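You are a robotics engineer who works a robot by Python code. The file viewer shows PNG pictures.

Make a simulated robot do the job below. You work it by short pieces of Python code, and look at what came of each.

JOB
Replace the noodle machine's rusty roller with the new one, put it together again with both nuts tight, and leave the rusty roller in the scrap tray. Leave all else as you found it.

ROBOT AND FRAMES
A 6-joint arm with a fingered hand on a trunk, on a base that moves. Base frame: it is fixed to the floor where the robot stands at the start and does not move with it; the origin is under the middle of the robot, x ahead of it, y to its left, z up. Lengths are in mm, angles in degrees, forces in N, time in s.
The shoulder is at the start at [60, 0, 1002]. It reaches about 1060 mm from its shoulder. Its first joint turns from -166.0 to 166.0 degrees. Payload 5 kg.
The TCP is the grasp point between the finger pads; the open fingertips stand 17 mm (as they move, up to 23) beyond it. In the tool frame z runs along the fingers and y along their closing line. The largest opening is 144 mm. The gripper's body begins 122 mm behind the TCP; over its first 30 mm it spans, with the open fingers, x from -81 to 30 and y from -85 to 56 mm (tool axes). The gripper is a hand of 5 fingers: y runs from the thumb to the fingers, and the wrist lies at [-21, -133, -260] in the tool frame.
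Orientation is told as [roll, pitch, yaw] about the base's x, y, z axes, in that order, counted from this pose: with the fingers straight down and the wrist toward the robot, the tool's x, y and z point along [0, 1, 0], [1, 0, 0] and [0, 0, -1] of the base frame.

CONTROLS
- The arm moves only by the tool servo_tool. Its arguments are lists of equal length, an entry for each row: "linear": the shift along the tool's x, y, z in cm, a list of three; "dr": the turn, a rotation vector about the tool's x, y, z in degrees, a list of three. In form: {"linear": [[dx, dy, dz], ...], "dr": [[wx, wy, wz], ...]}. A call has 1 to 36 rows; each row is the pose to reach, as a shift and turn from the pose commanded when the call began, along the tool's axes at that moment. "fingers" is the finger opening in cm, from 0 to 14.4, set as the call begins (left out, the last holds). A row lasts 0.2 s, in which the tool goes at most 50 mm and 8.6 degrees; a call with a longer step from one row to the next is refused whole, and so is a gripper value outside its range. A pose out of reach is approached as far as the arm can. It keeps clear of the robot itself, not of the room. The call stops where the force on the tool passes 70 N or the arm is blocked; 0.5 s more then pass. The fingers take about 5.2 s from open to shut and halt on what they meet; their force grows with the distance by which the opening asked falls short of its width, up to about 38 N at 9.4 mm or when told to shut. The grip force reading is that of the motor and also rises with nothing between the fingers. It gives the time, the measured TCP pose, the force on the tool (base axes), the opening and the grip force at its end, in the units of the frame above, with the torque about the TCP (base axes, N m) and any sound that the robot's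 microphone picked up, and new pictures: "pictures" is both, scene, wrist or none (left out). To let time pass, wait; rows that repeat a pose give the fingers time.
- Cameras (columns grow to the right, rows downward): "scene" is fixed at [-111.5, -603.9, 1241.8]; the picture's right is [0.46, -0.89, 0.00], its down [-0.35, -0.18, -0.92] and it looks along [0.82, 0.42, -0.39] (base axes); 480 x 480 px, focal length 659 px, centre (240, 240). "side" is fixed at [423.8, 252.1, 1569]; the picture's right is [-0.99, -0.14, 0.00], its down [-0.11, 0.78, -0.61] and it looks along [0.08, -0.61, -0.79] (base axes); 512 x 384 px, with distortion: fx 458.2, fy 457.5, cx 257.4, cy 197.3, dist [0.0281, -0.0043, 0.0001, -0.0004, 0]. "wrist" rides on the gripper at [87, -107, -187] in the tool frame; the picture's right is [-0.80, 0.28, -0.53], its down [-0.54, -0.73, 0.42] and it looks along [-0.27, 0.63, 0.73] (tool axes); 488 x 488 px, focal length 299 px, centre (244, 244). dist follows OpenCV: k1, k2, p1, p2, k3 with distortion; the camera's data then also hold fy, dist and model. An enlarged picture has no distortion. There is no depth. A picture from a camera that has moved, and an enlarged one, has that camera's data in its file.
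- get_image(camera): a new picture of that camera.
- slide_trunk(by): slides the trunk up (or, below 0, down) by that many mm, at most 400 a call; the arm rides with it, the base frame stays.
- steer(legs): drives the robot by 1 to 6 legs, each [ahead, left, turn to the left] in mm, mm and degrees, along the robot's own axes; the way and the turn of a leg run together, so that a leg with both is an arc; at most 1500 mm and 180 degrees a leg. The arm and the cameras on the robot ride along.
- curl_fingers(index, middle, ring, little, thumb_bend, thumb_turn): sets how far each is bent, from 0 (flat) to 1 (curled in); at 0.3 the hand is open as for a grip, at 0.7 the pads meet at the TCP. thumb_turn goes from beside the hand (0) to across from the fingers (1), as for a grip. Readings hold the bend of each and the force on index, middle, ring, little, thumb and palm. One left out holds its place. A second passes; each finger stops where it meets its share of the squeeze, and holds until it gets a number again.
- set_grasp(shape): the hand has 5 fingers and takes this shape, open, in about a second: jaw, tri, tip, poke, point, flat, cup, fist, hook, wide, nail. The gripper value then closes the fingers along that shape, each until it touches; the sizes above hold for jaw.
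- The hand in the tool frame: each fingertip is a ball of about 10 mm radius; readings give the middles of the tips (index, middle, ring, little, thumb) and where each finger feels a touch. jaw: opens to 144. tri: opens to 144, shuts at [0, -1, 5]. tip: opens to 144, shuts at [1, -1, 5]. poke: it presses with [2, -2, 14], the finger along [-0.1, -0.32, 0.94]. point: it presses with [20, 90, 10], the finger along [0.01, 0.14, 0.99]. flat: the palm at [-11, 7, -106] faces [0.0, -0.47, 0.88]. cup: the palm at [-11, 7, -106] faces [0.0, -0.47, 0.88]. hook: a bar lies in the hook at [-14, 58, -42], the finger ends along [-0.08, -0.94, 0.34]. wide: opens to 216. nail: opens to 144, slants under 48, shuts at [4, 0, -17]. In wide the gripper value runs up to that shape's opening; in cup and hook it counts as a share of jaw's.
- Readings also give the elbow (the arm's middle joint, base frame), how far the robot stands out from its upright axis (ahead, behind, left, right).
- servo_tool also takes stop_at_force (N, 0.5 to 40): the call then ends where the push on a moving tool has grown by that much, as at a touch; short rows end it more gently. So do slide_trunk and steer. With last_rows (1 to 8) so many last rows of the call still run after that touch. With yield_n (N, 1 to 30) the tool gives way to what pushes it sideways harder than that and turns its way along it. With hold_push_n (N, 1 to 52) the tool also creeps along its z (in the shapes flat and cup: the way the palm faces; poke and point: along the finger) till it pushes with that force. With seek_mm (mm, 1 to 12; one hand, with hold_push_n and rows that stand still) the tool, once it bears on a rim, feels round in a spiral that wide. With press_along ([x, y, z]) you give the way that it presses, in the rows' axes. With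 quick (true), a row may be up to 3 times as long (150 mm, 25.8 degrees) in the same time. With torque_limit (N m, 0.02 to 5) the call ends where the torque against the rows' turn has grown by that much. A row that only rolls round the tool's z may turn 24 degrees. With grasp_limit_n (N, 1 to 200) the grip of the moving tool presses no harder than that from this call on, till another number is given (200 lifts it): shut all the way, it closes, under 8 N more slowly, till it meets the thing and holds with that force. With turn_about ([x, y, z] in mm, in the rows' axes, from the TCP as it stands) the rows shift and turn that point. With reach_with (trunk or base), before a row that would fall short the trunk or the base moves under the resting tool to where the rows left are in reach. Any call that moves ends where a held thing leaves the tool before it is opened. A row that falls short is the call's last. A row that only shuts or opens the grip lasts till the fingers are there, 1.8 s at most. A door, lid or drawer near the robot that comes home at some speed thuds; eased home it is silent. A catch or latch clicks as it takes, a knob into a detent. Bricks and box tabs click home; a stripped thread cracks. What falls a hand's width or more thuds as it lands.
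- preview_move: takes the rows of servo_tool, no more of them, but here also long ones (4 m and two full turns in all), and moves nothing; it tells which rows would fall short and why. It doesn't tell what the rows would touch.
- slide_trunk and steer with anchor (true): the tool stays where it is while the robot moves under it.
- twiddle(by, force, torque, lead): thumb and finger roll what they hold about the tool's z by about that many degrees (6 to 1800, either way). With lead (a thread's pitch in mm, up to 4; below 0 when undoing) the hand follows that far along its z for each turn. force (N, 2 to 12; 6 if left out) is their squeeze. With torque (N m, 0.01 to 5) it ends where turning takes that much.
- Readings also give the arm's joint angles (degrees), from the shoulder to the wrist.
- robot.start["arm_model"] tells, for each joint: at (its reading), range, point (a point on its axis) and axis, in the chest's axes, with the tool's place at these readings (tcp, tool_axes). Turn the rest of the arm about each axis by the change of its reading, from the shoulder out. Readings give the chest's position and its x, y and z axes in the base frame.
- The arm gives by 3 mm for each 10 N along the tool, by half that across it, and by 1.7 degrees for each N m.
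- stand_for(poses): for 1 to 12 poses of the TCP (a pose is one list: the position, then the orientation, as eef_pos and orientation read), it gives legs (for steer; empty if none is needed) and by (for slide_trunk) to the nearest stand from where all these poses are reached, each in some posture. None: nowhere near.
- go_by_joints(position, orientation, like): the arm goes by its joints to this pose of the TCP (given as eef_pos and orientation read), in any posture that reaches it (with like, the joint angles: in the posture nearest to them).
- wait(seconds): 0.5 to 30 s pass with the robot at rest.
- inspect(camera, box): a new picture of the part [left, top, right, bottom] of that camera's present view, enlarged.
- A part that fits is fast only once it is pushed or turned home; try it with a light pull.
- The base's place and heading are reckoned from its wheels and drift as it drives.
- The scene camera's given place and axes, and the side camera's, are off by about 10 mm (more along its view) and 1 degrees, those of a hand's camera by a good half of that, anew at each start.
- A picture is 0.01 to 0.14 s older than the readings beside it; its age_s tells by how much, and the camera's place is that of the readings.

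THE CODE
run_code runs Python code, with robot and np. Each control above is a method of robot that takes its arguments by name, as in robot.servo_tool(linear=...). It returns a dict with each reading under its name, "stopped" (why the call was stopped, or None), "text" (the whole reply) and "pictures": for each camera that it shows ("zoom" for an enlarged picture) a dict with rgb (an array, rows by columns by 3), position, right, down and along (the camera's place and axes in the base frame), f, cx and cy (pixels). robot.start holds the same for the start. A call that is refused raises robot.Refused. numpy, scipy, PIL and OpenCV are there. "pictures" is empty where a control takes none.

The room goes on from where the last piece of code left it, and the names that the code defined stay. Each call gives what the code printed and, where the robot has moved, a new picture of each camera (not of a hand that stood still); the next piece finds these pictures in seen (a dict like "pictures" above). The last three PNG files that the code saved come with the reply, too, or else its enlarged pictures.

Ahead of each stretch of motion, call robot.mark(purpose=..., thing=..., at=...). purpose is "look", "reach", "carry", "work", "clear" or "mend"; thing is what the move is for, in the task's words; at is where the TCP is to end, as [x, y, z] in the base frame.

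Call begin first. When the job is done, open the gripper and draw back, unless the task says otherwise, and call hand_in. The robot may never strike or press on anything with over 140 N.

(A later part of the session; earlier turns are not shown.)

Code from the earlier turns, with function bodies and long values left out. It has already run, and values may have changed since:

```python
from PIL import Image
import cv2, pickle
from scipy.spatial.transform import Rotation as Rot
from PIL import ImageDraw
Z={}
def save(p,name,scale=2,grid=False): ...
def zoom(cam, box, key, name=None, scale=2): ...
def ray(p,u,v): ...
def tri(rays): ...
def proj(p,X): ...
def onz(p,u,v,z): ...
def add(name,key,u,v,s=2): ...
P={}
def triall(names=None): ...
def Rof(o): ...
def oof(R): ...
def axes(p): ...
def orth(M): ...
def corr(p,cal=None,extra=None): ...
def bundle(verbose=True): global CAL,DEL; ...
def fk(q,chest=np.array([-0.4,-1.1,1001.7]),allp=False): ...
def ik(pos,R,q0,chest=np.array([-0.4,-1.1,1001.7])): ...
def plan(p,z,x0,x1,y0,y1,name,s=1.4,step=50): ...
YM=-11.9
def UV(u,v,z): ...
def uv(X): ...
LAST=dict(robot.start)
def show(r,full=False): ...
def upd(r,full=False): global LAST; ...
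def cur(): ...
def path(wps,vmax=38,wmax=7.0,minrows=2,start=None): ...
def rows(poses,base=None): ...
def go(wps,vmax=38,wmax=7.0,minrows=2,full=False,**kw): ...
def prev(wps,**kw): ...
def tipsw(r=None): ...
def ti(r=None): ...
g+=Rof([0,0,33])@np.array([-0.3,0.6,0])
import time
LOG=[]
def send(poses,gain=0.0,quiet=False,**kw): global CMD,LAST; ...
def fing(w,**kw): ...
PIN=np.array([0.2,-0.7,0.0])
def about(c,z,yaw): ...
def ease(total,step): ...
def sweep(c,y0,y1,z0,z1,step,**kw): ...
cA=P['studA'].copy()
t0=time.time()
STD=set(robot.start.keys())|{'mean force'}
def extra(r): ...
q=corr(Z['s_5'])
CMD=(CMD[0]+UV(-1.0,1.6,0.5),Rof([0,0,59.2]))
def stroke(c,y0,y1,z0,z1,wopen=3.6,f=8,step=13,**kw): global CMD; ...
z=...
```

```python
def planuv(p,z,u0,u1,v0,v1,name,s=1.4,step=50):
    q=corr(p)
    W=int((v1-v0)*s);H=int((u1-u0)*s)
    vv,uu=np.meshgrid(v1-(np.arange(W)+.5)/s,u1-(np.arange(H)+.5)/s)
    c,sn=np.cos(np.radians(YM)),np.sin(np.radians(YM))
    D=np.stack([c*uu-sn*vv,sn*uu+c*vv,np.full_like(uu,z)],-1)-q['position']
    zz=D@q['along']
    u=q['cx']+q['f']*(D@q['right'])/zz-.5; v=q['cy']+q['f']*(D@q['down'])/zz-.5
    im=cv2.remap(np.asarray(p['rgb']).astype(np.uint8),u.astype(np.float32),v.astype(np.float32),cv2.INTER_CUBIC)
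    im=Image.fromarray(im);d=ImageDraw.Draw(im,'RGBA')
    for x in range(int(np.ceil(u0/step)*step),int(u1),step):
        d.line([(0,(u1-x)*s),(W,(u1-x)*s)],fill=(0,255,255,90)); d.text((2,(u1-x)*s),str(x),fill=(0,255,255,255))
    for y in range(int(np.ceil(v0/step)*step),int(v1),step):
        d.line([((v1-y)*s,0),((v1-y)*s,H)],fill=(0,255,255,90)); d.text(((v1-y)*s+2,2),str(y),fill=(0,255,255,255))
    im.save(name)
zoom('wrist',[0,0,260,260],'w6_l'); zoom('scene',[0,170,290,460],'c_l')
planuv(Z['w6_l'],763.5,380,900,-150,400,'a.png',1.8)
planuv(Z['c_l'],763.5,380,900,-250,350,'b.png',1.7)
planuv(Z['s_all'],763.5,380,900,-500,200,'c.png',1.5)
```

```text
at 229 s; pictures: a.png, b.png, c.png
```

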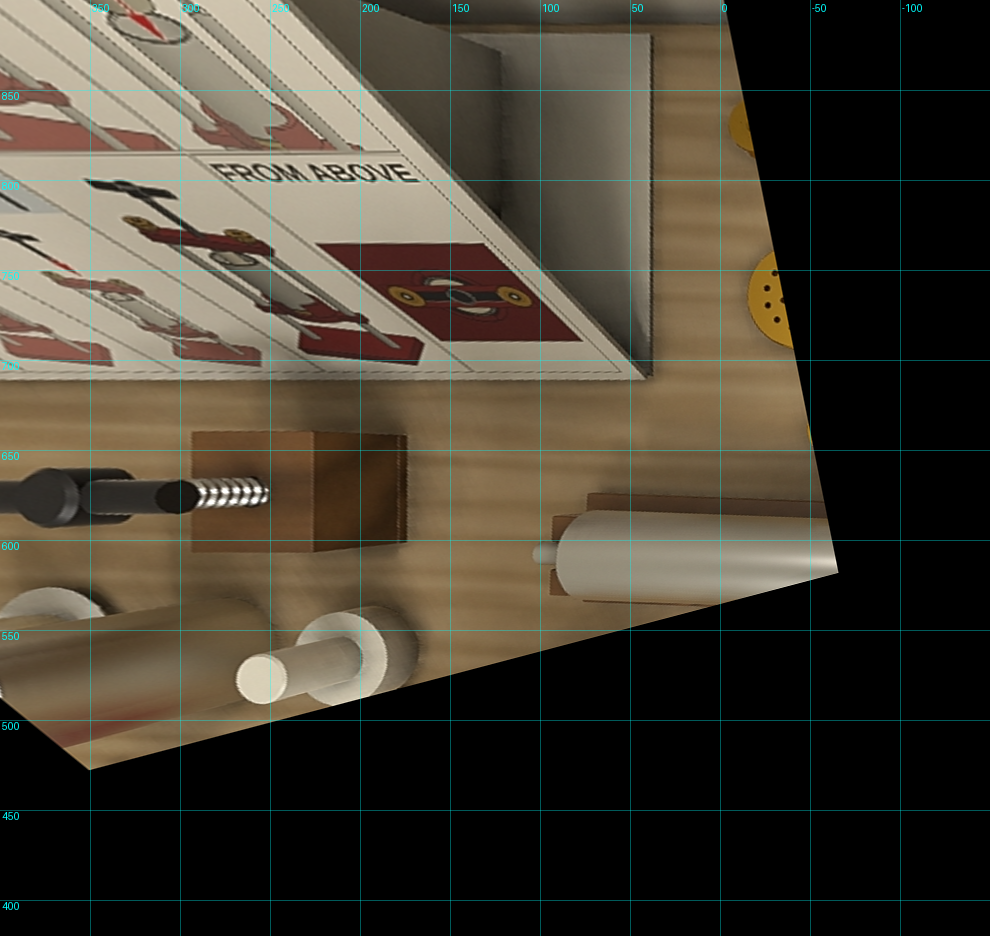

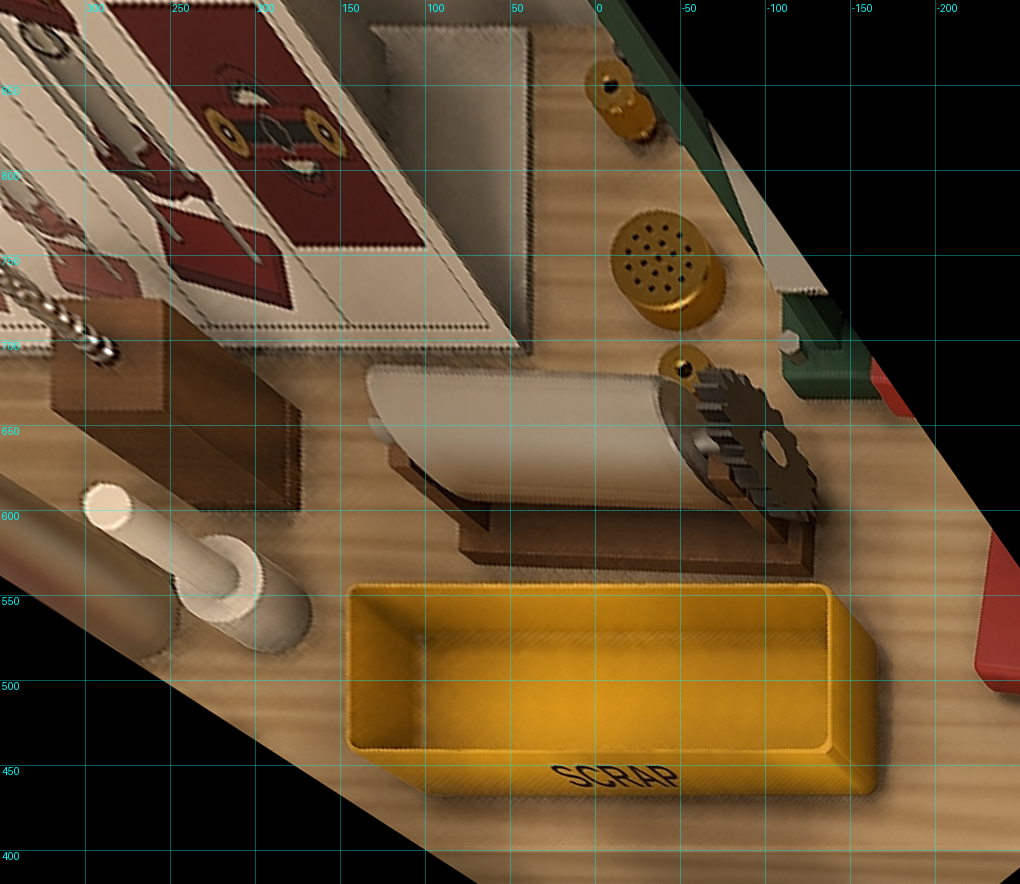

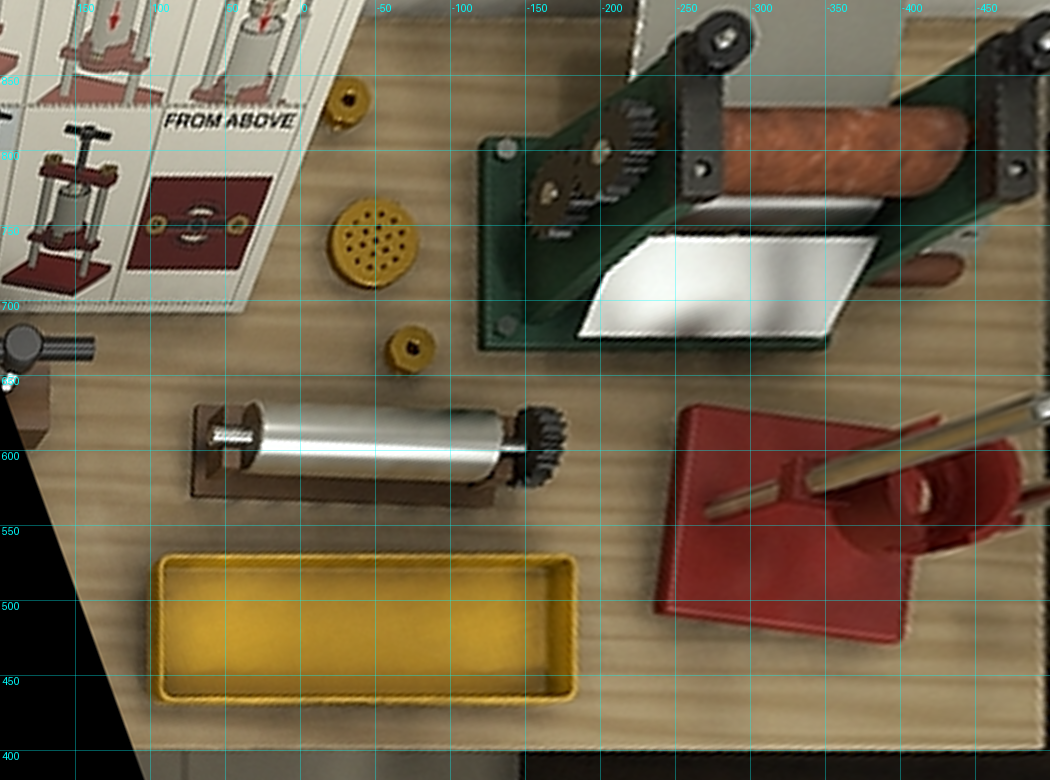

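```python
def mv(wps,vmax=38,wmax=7.0,minrows=2,gain=0.4,**kw):
    ps_=path(wps,vmax,wmax,minrows,start=CMD)
    assert len(ps_)<=36,len(ps_)
    return send(ps_,gain=gain,**kw)
robot.mark(purpose='work',thing='left nut',at=[float(cA[0]),float(cA[1]),965.0])
fing(3.7,quiet=True)
sweep(cA,55,YM,CMD[0][2],944.5,18,gain=0.3)
r=fing(0,grasp_limit_n=7,gain=0.3); ti(); print(extra(r))
r=send([about(cA,944.5+d,YM) for d in (2,5,9,13,17,21)],stop_at_force=3,gain=0.3); ti(); print(extra(r))
zoom('side',[90,95,210,185],'s_6','a.png')
zoom('scene',[280,130,360,210],'c_6','b.png')
zoom('wrist',[170,230,320,380],'w7_a','c.png')
```

```text
t 232.6 uv [ 765.43 -148.76  945.7 ] ori [0.2, 0.0, -11.9] err [-0.34 -0.06  1.2 ] F [-0.6, 0.0, -0.4] M [0.0, 0.06, -0.01] w 37.2 ff [0.0, 0.0, 0.1, 0.0, 0.0, 0.1]  
t 233.8 uv [ 765.33 -148.78  945.4 ] ori [0.1, 0.1, -11.7] err [-0.33 -0.06  0.54] F [-0.5, -0.2, 0.4] M [0.0, -0.04, -0.02] w 24.7 ff [7.5, 0.0, 0.1, 0.0, 7.2, 0.1]  
tips tool [-0.2, 21.1, 5.2] [-0.1, -23.3, 4.5] uv [ 786.42 -148.9   940.16] [ 742.02 -148.96  940.94]
{'touch': [[-2.2, 14.2, 6.7], None, None, None, [0.6, -15.7, 3.5]], "joints allow a turn about the tool's z of": [110.0, -70.0]}
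t 235.4 uv [ 764.88 -147.65  965.6 ] ori [0.0, 0.2, -11.7] err [-0.88  1.06  0.1 ] F [-0.4, 1.1, 0.7] M [-0.03, -0.01, 0.0] w 23.7 ff [6.6, 0.0, 0.0, 0.0, 7.1, 0.0]  
tips tool [-0.2, 21.1, 5.2] [-0.1, -24.4, 3.6] uv [ 785.97 -147.78  960.33] [ 740.47 -147.84  962.09]
{'touch': [[-1.6, 14.2, 6.3], None, None, None, [-0.2, -15.7, 3.9]], "joints allow a turn about the tool's z of": [110.0, -60.0]}
at 235 s; pictures: scene, wrist, side, a.png, b.png, c.png
```

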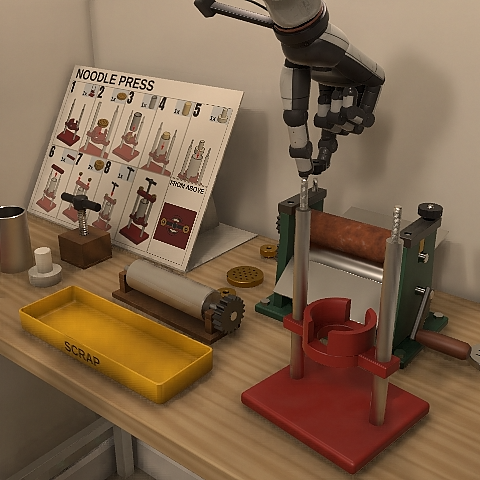

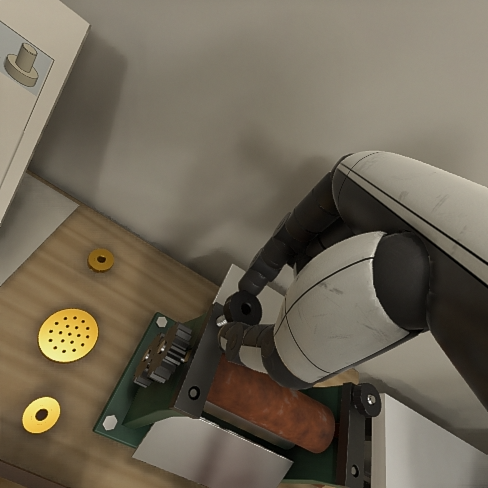

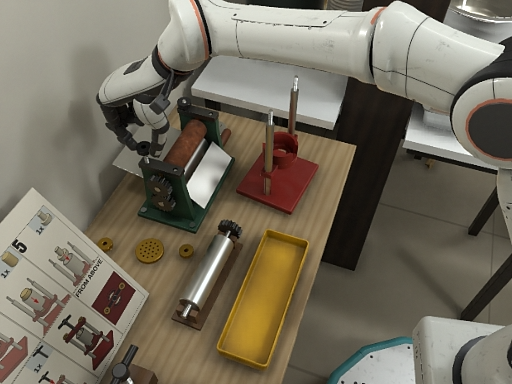

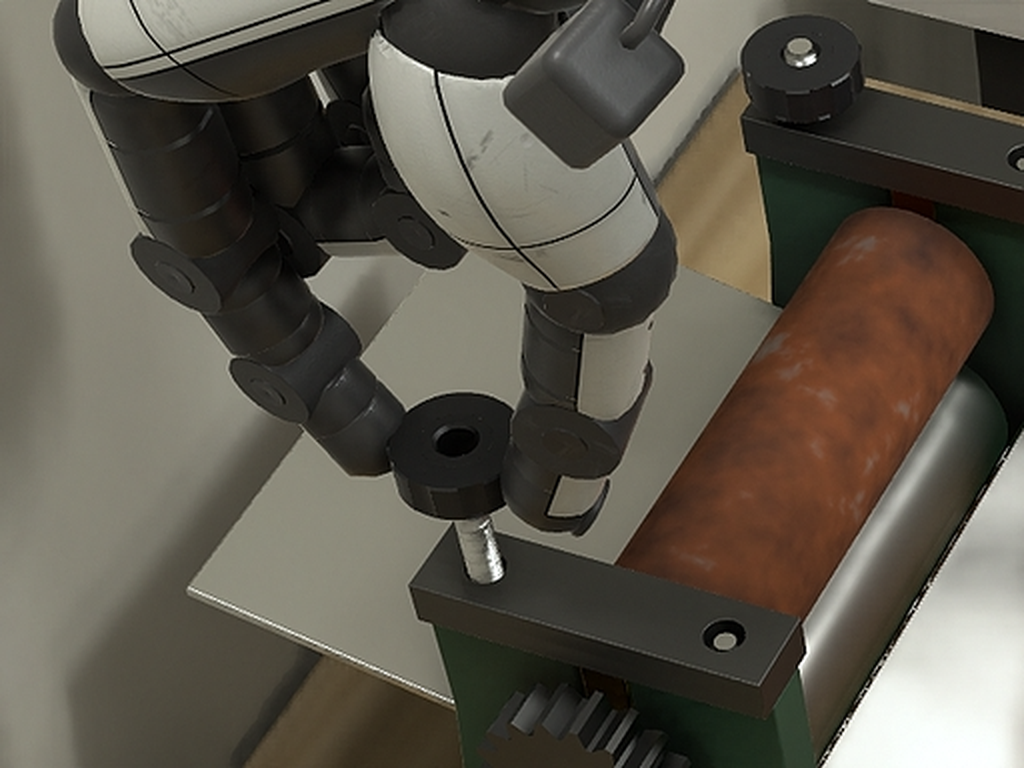

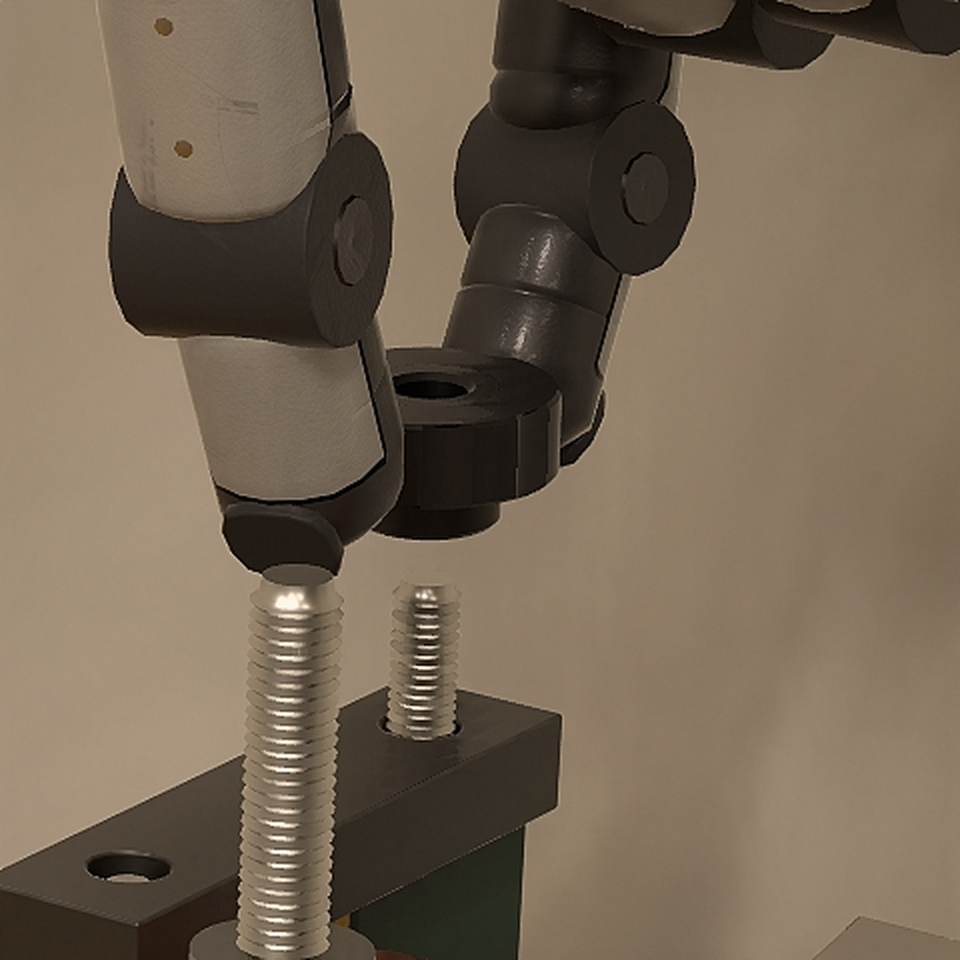

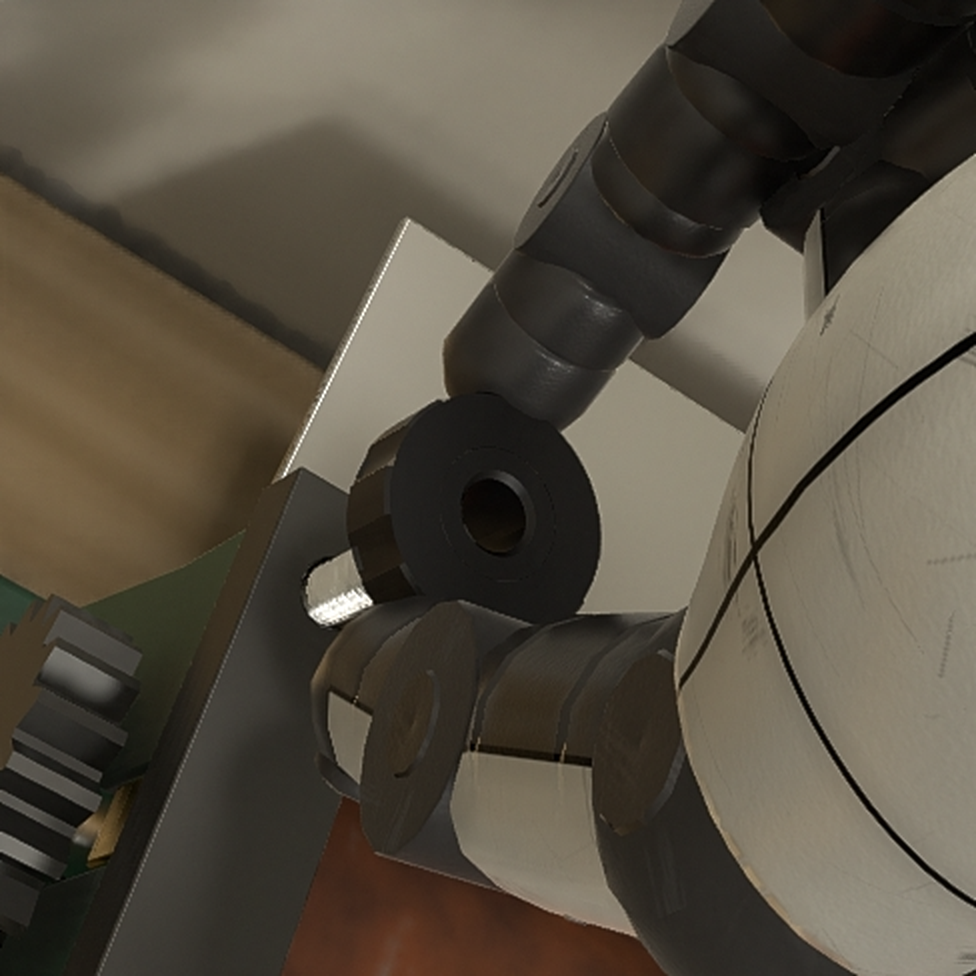

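```python
def tri2(*obs,s=2):
    X,e=tri([ray(corr(Z[k]),u/s,v/s) for k,u,v in obs]); return X,np.round(e,2)
def intool(X): p,R=cur(); return R.T@(X-p)
X,e=tri2(('s_6',456,440),('c_6',431,385),('w7_a',498,512)); print(uv(X),e,intool(X))
O=[0,0,YM]
spotA=UV(635,120,781)
robot.mark(purpose='carry',thing='left nut',at=[float(x) for x in spotA])
mv([(UV(735,-115,978),O),(UV(655,40,945),O),(UV(635,116,870),O),(UV(635,120,795),O)],vmax=36)
r=send([(UV(635,120,z),Rof(O)) for z in (791,788,786,784,782.5,781,780,779,778)],stop_at_force=1.5); ti(); print(extra(r))
zoom('side',[110,294,230,384],'s_7','a.png')
zoom('scene',[60,210,170,320],'c_7','b.png')
zoom('wrist',[170,230,320,380],'w8_a','c.png')
```

```text
[ 764.31 -148.95  964.27] [0.64 0.55 1.16] [-1.3  -0.57  1.33]
t 239.3 uv [636.29 120.19 794.4 ] ori [0.0, 0.1, -11.8] err [ 1.29  0.19 -0.6 ] F [-0.3, 1.1, -0.8] M [0.02, -0.02, 0.02] w 23.7 ff [6.6, 0.0, 0.0, 0.0, 7.1, 0.0]  
t 241.4 uv [635.68 120.67 777.2 ] ori [0.1, 0.1, -11.8] err [ 0.68  0.67 -0.8 ] F [-0.2, -0.1, -0.7] M [0.0, 0.01, -0.02] w 23.7 ff [6.6, 0.1, 0.0, 0.0, 7.3, 0.1]  
tips tool [-0.2, 21.1, 5.2] [-0.1, -24.4, 3.6] uv [656.77 120.52 771.96] [611.27 120.54 773.64]
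{'touch': [[-2.0, 13.6, 5.8], None, None, None, [-0.5, -16.3, 3.7]], "joints allow a turn about the tool's z of": [210.0, 0.0]}
at 241 s; pictures: scene, wrist, side, a.png, b.png, c.png
```

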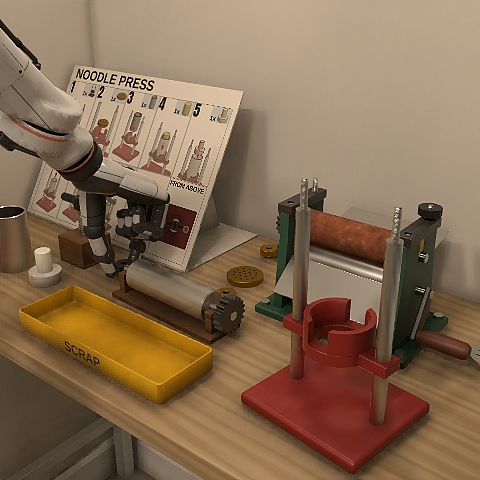

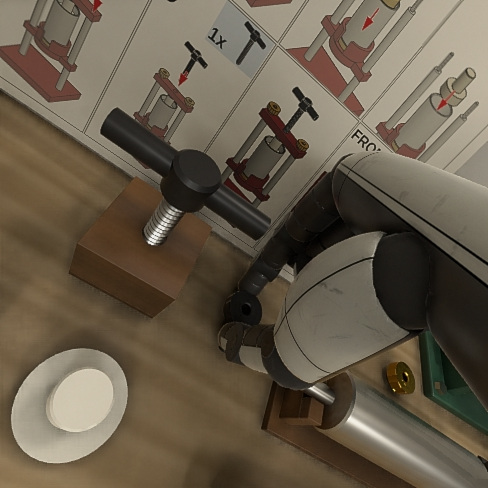

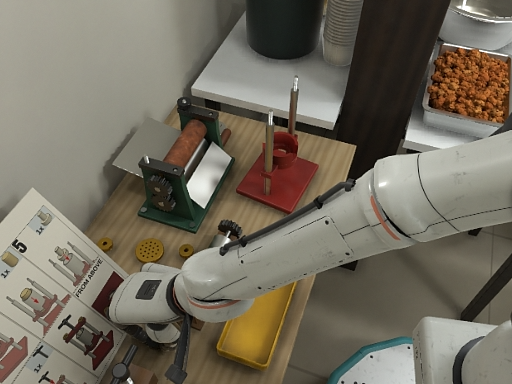

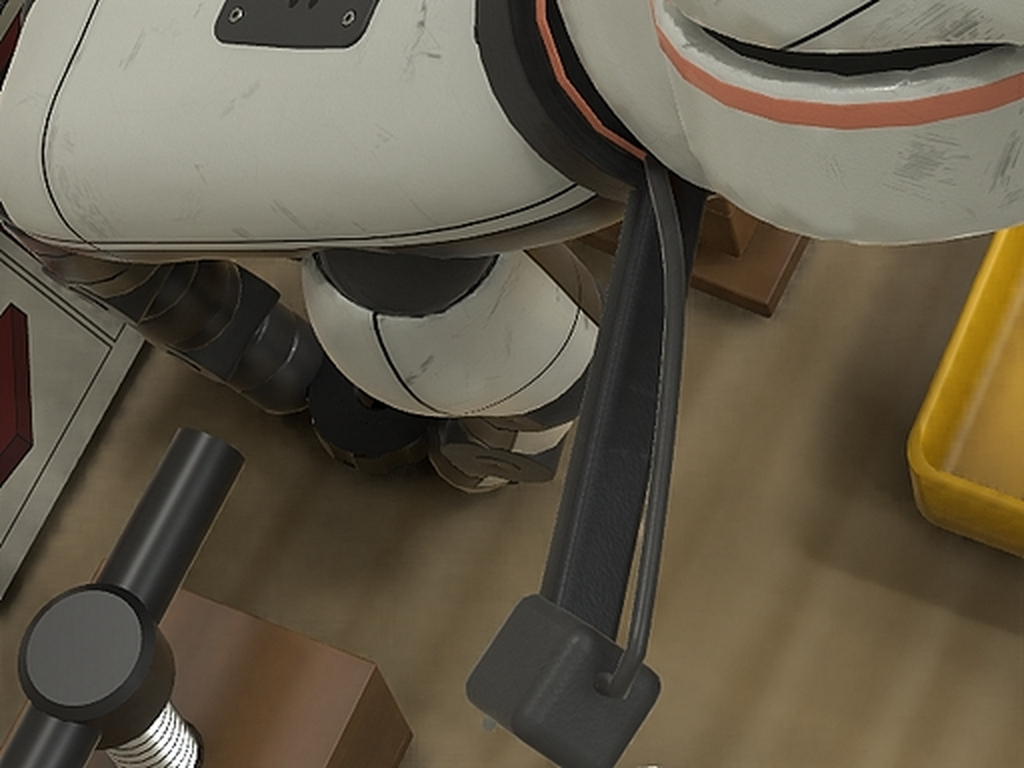

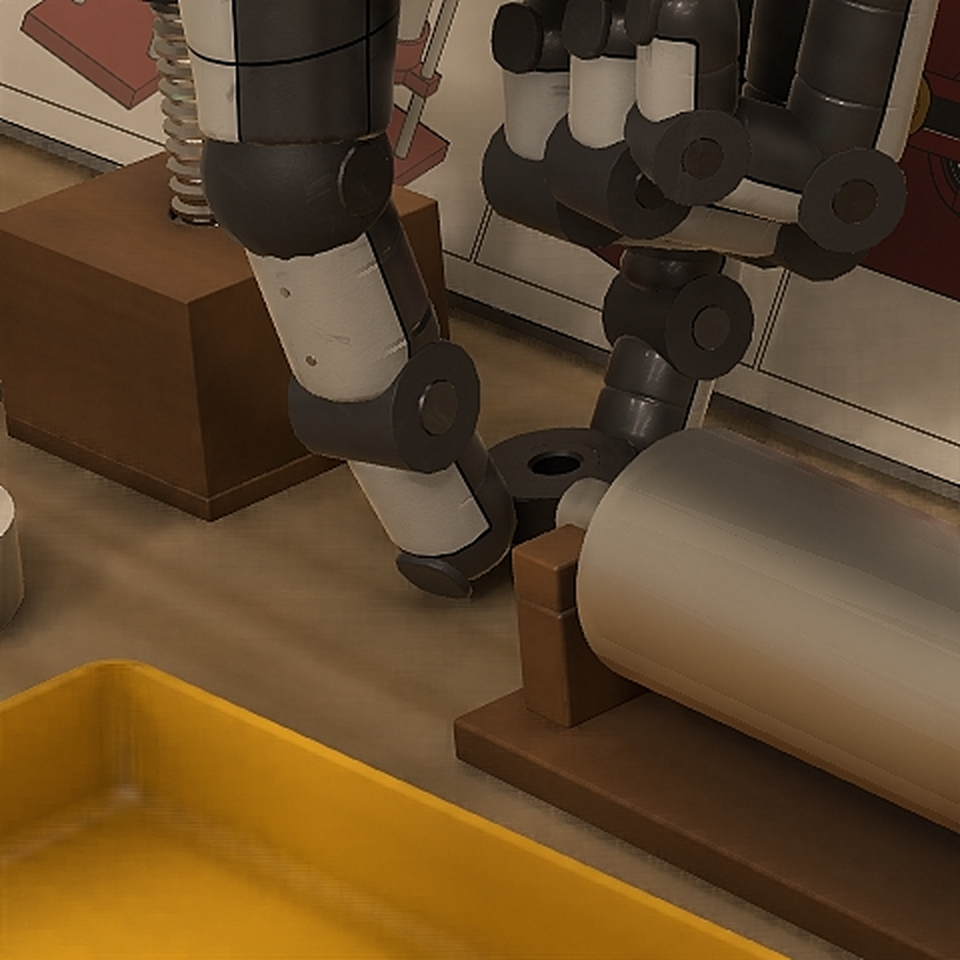

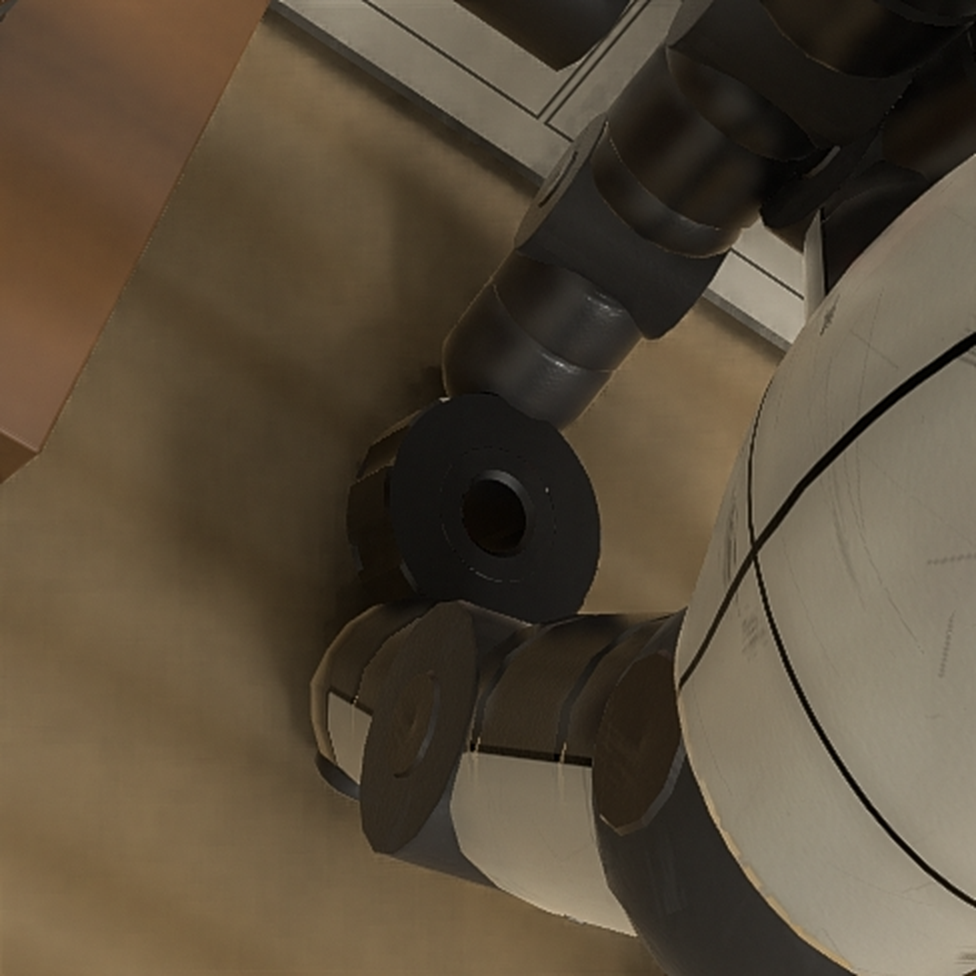

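```python
r=send([(UV(635,120,z),Rof(O)) for z in (777,776,775,774,773,772)],stop_at_force=1.5); ti(); print(extra(r))
if r['stopped']:
    NUTA=cur()
    robot.mark(purpose='clear',thing='left nut',at=[float(x) for x in UV(635,116,870)])
    fing(4.0)
zoom('scene',[60,210,170,320],'c_7','b.png')
zoom('wrist',[170,230,320,380],'w8_a','c.png')
cB=P['studB'].copy()
q=np.array([44,40,0,61,10,57,-58.])
for y in list(range(-12,70,10))+list(range(-12,-160,-15)):
    if y==-12: q=np.array([44,40,0,61,10,57,-58.])
    q,e=ik(*about(cB,941,y),q); pts=fk(q,allp=True)[2]; print(y,q,round(e,1),uv(pts[5]))
```

```text
t 242.4 uv [635.72 120.48 777.  ] ori [0.0, 0.1, -11.8] err [0. 0. 0.] F [0.6, 0.4, 0.1] M [0.0, -0.02, 0.02] w 23.8 ff [7.0, 0.0, 0.0, 0.0, 7.3, 0.0] stopped in row 2: the force on the tool changed by as much as was asked; the commanded pose now lies on the row's line, as far along as the tool got 
tips tool [-0.2, 21.1, 5.2] [-0.1, -24.4, 3.6] uv [656.81 120.31 771.76] [611.31 120.33 773.44]
{'touch': [[-1.9, 13.6, 6.5], None, None, None, [-0.4, -16.4, 3.7]], "joints allow a turn about the tool's z of": [210.0, 0.0], 'stopped in row 2': "the force on the tool changed by as much as was asked; the commanded pose now lies on the row's line, as far along as the tool got"}
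t 244.0 uv [635.82 120.5  777.2 ] ori [0.0, 0.1, -11.8] err [0.1  0.02 0.2 ] F [0.9, -0.2, 0.7] M [0.01, -0.01, 0.02] w 39.0 ff [0.6, 0.1, 0.1, 0.0, 0.1, 0.0]  
-12 [ 43.37  41.21   0.    59.98   9.46  56.98 -57.95] 0.0 [ 632.32 -339.16 1201.21]
-2 [ 44.73  45.04   0.    53.61  11.54  65.84 -71.83] 0.0 [ 638.03 -361.86 1201.22]
8 [ 45.76  50.28   0.    44.73  10.88  76.6  -84.08] 0.0 [ 647.6  -383.22 1201.22]
18 [ 46.45  58.27   0.    30.7    7.36  90.38 -95.23] 0.0 [ 660.73 -402.6  1201.23]
28 [  46.85   68.79    0.     11.77    2.35  105.37 -105.74] 6.7 [ 667.09 -413.23 1199.37]
38 [  47.01   68.98    0.     11.77    2.02  109.23 -116.31] 19.7 [ 666.41 -415.33 1196.9 ]
48 [  46.93   69.06    0.     11.77    0.53  113.31 -126.86] 32.8 [ 667.27 -414.56 1195.91]
58 [  46.6    69.03    0.     11.77   -2.08  117.56 -137.54] 45.7 [ 669.6  -411.02 1196.33]
68 [  46.04   68.9     0.     11.77   -5.82  121.96 -148.49] 58.1 [ 673.35 -404.74 1198.04]
-12 [ 43.37  41.21   0.    59.98   9.46  56.98 -57.95] 0.0 [ 632.32 -339.16 1201.21]
-27 [ 40.8   37.42   0.    66.11   0.22  47.68 -33.19] 0.0 [ 631.32 -304.13 1201.21]
-42 [ 37.8   35.78   0.    68.72 -15.69  44.93  -5.18] 0.0 [ 639.43 -270.04 1201.22]
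-57 [ 34.7   36.25   0.    67.97 -32.68  49.62  19.87] 0.0 [ 656.08 -239.2  1201.23]
-72 [ 31.86  38.83   0.    63.82 -45.86  60.11  37.44] 0.0 [ 680.16 -213.71 1201.24]
-87 [ 29.55  43.64   0.    55.93 -55.4   74.37  47.94] 0.0 [ 710.01 -195.32 1201.25]
-102 [ 27.96  51.35   0.    42.84 -63.78  92.04  52.25] 0.0 [ 743.61 -185.27 1201.25]
-117 [ 27.12  68.69   0.    11.76 -78.08 119.68  43.51] 2.5 [ 774.54 -182.91 1200.51]
-132 [ 26.85  68.99   0.    11.76 -82.15 126.63  52.52] 22.0 [ 776.45 -179.69 1196.68]
-147 [ 27.13  69.03   0.    11.76 -84.42 133.46  61.15] 41.5 [ 775.65 -183.24 1196.13]
at 244 s; pictures: scene, wrist, side, b.png, c.png
```

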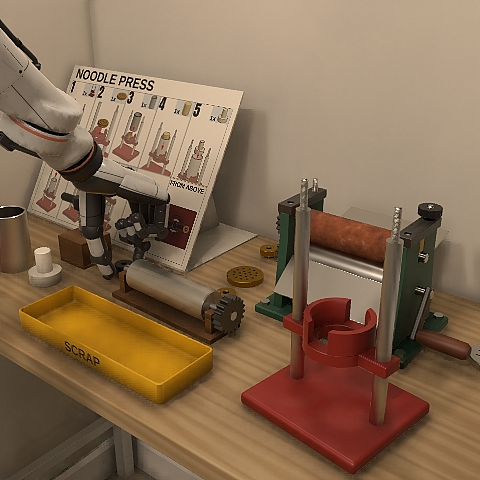

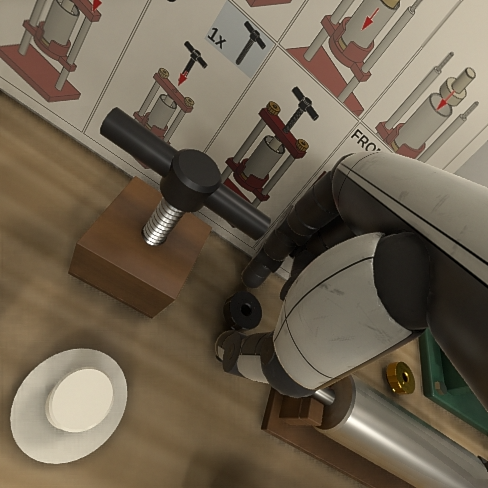

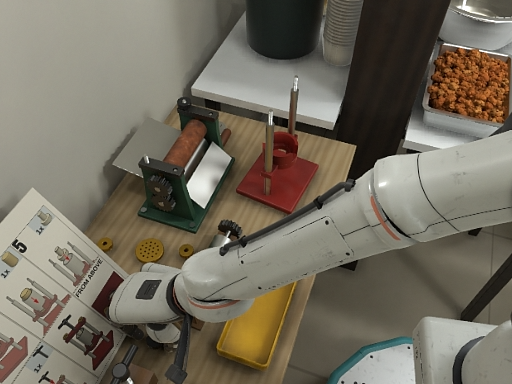

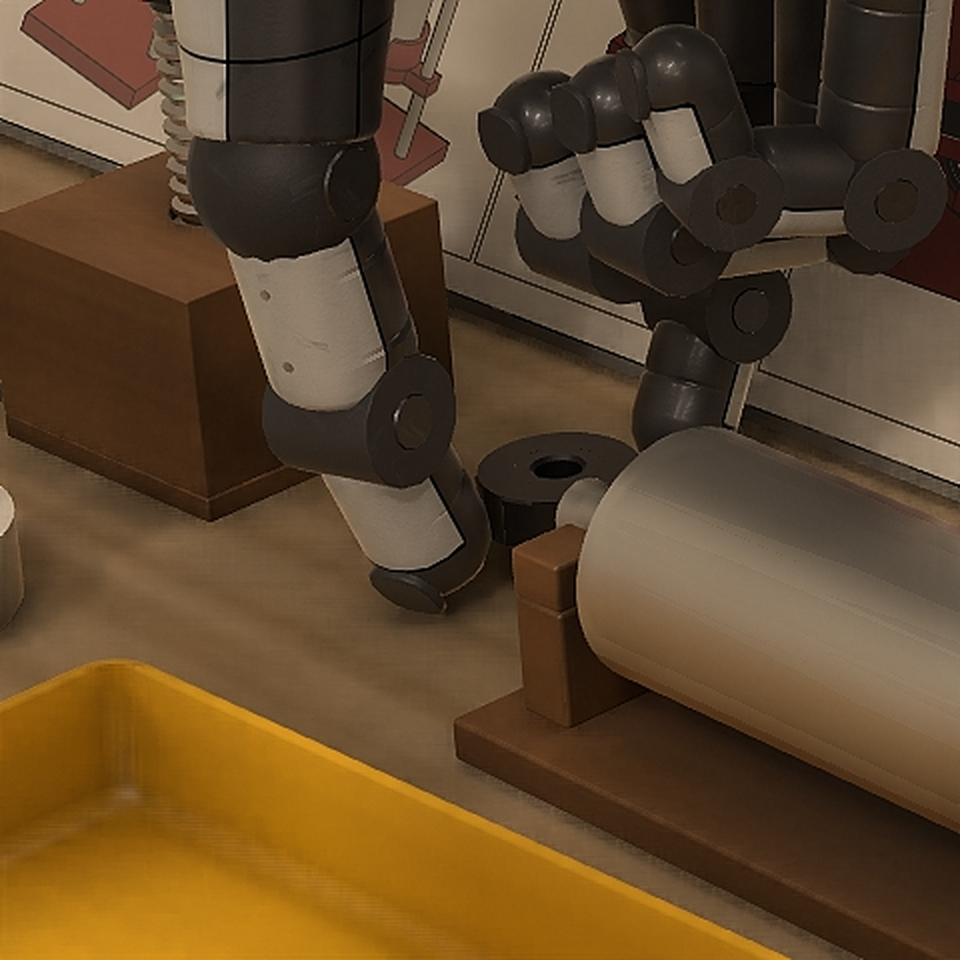

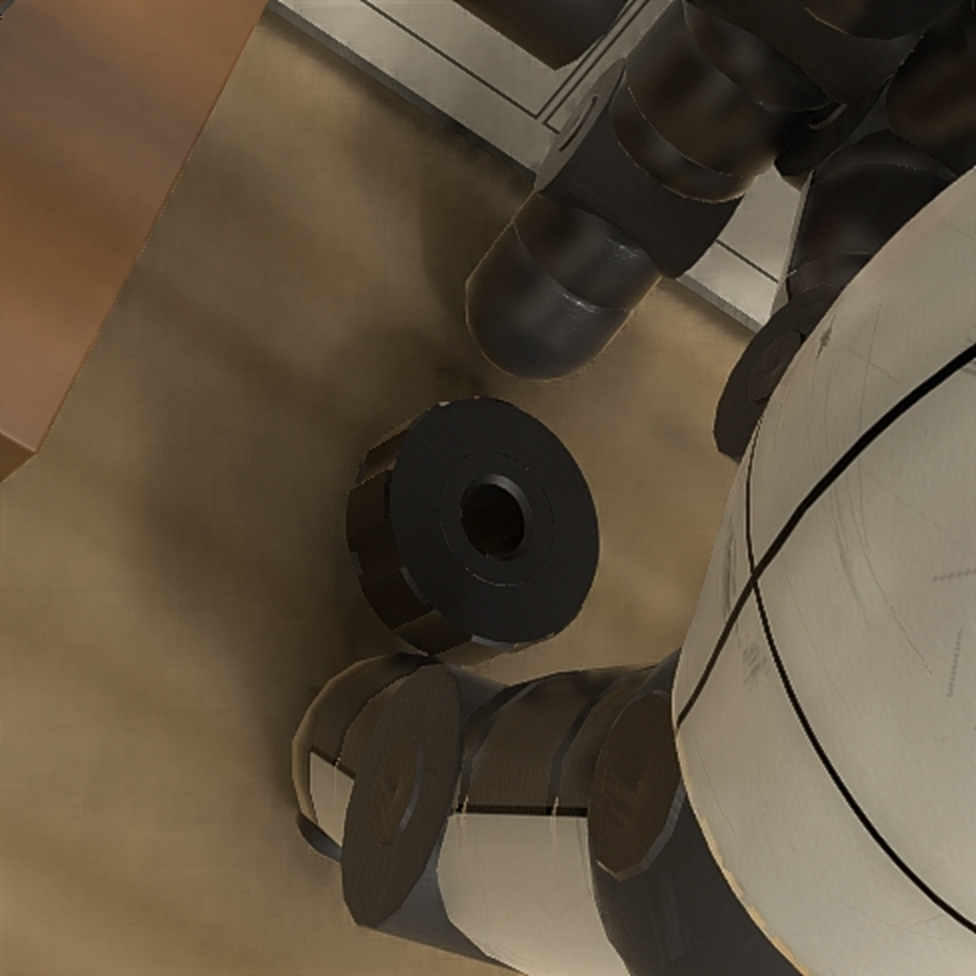

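```python
X,e=tri2(('c_7',558,466),('w8_a',497,517)); print('nutA top',uv(X),e,intool(X)); NUTA_X=X
pB,RB=about(cB,940.3,-102)
robot.mark(purpose='reach',thing='right nut',at=[float(x) for x in pB])
mv([(UV(634,119,840),O),(UV(650,50,945),[0,0,-20]),(UV(715,-140,1000),[0,0,-58]),(UV(762,-305,985),[0,0,-98]),(pB+[0,0,18],RB)],vmax=36,gain=0.6)
mv([(pB,RB)],vmax=10,gain=0.5); ti()
zoom('side',[150,75,230,135],'s_8','a.png')
zoom('scene',[390,165,470,245],'c_8','b.png')
zoom('wrist',[170,230,320,380],'w9_a','c.png')
```

```text
nutA top [634.93 118.04 777.51] [0.54 0.54] [-2.46 -0.89 -0.31]
t 249.3 uv [ 763.24 -317.34  960.4 ] ori [0.2, 0.0, -102.0] err [-1.54  1.25  2.1 ] F [0.1, 0.3, 0.2] M [0.03, 0.0, 0.03] w 39.0 ff [0.1, 0.0, 0.0, 0.0, 0.0, 0.0]  
t 250.4 uv [ 762.79 -319.58  940.4 ] ori [0.0, 0.1, -102.3] err [-1.98 -0.99  0.1 ] F [-0.2, 0.6, -0.2] M [0.0, 0.01, -0.01] w 39.0 ff [0.1, 0.0, 0.1, 0.1, 0.1, 0.1]  
tips tool [0.0, 29.9, 5.8] [-0.3, -31.3, 5.1] uv [ 762.58 -349.47  934.55] [ 762.71 -288.27  935.35]
at 250 s; pictures: scene, wrist, side, a.png, b.png, c.png
```

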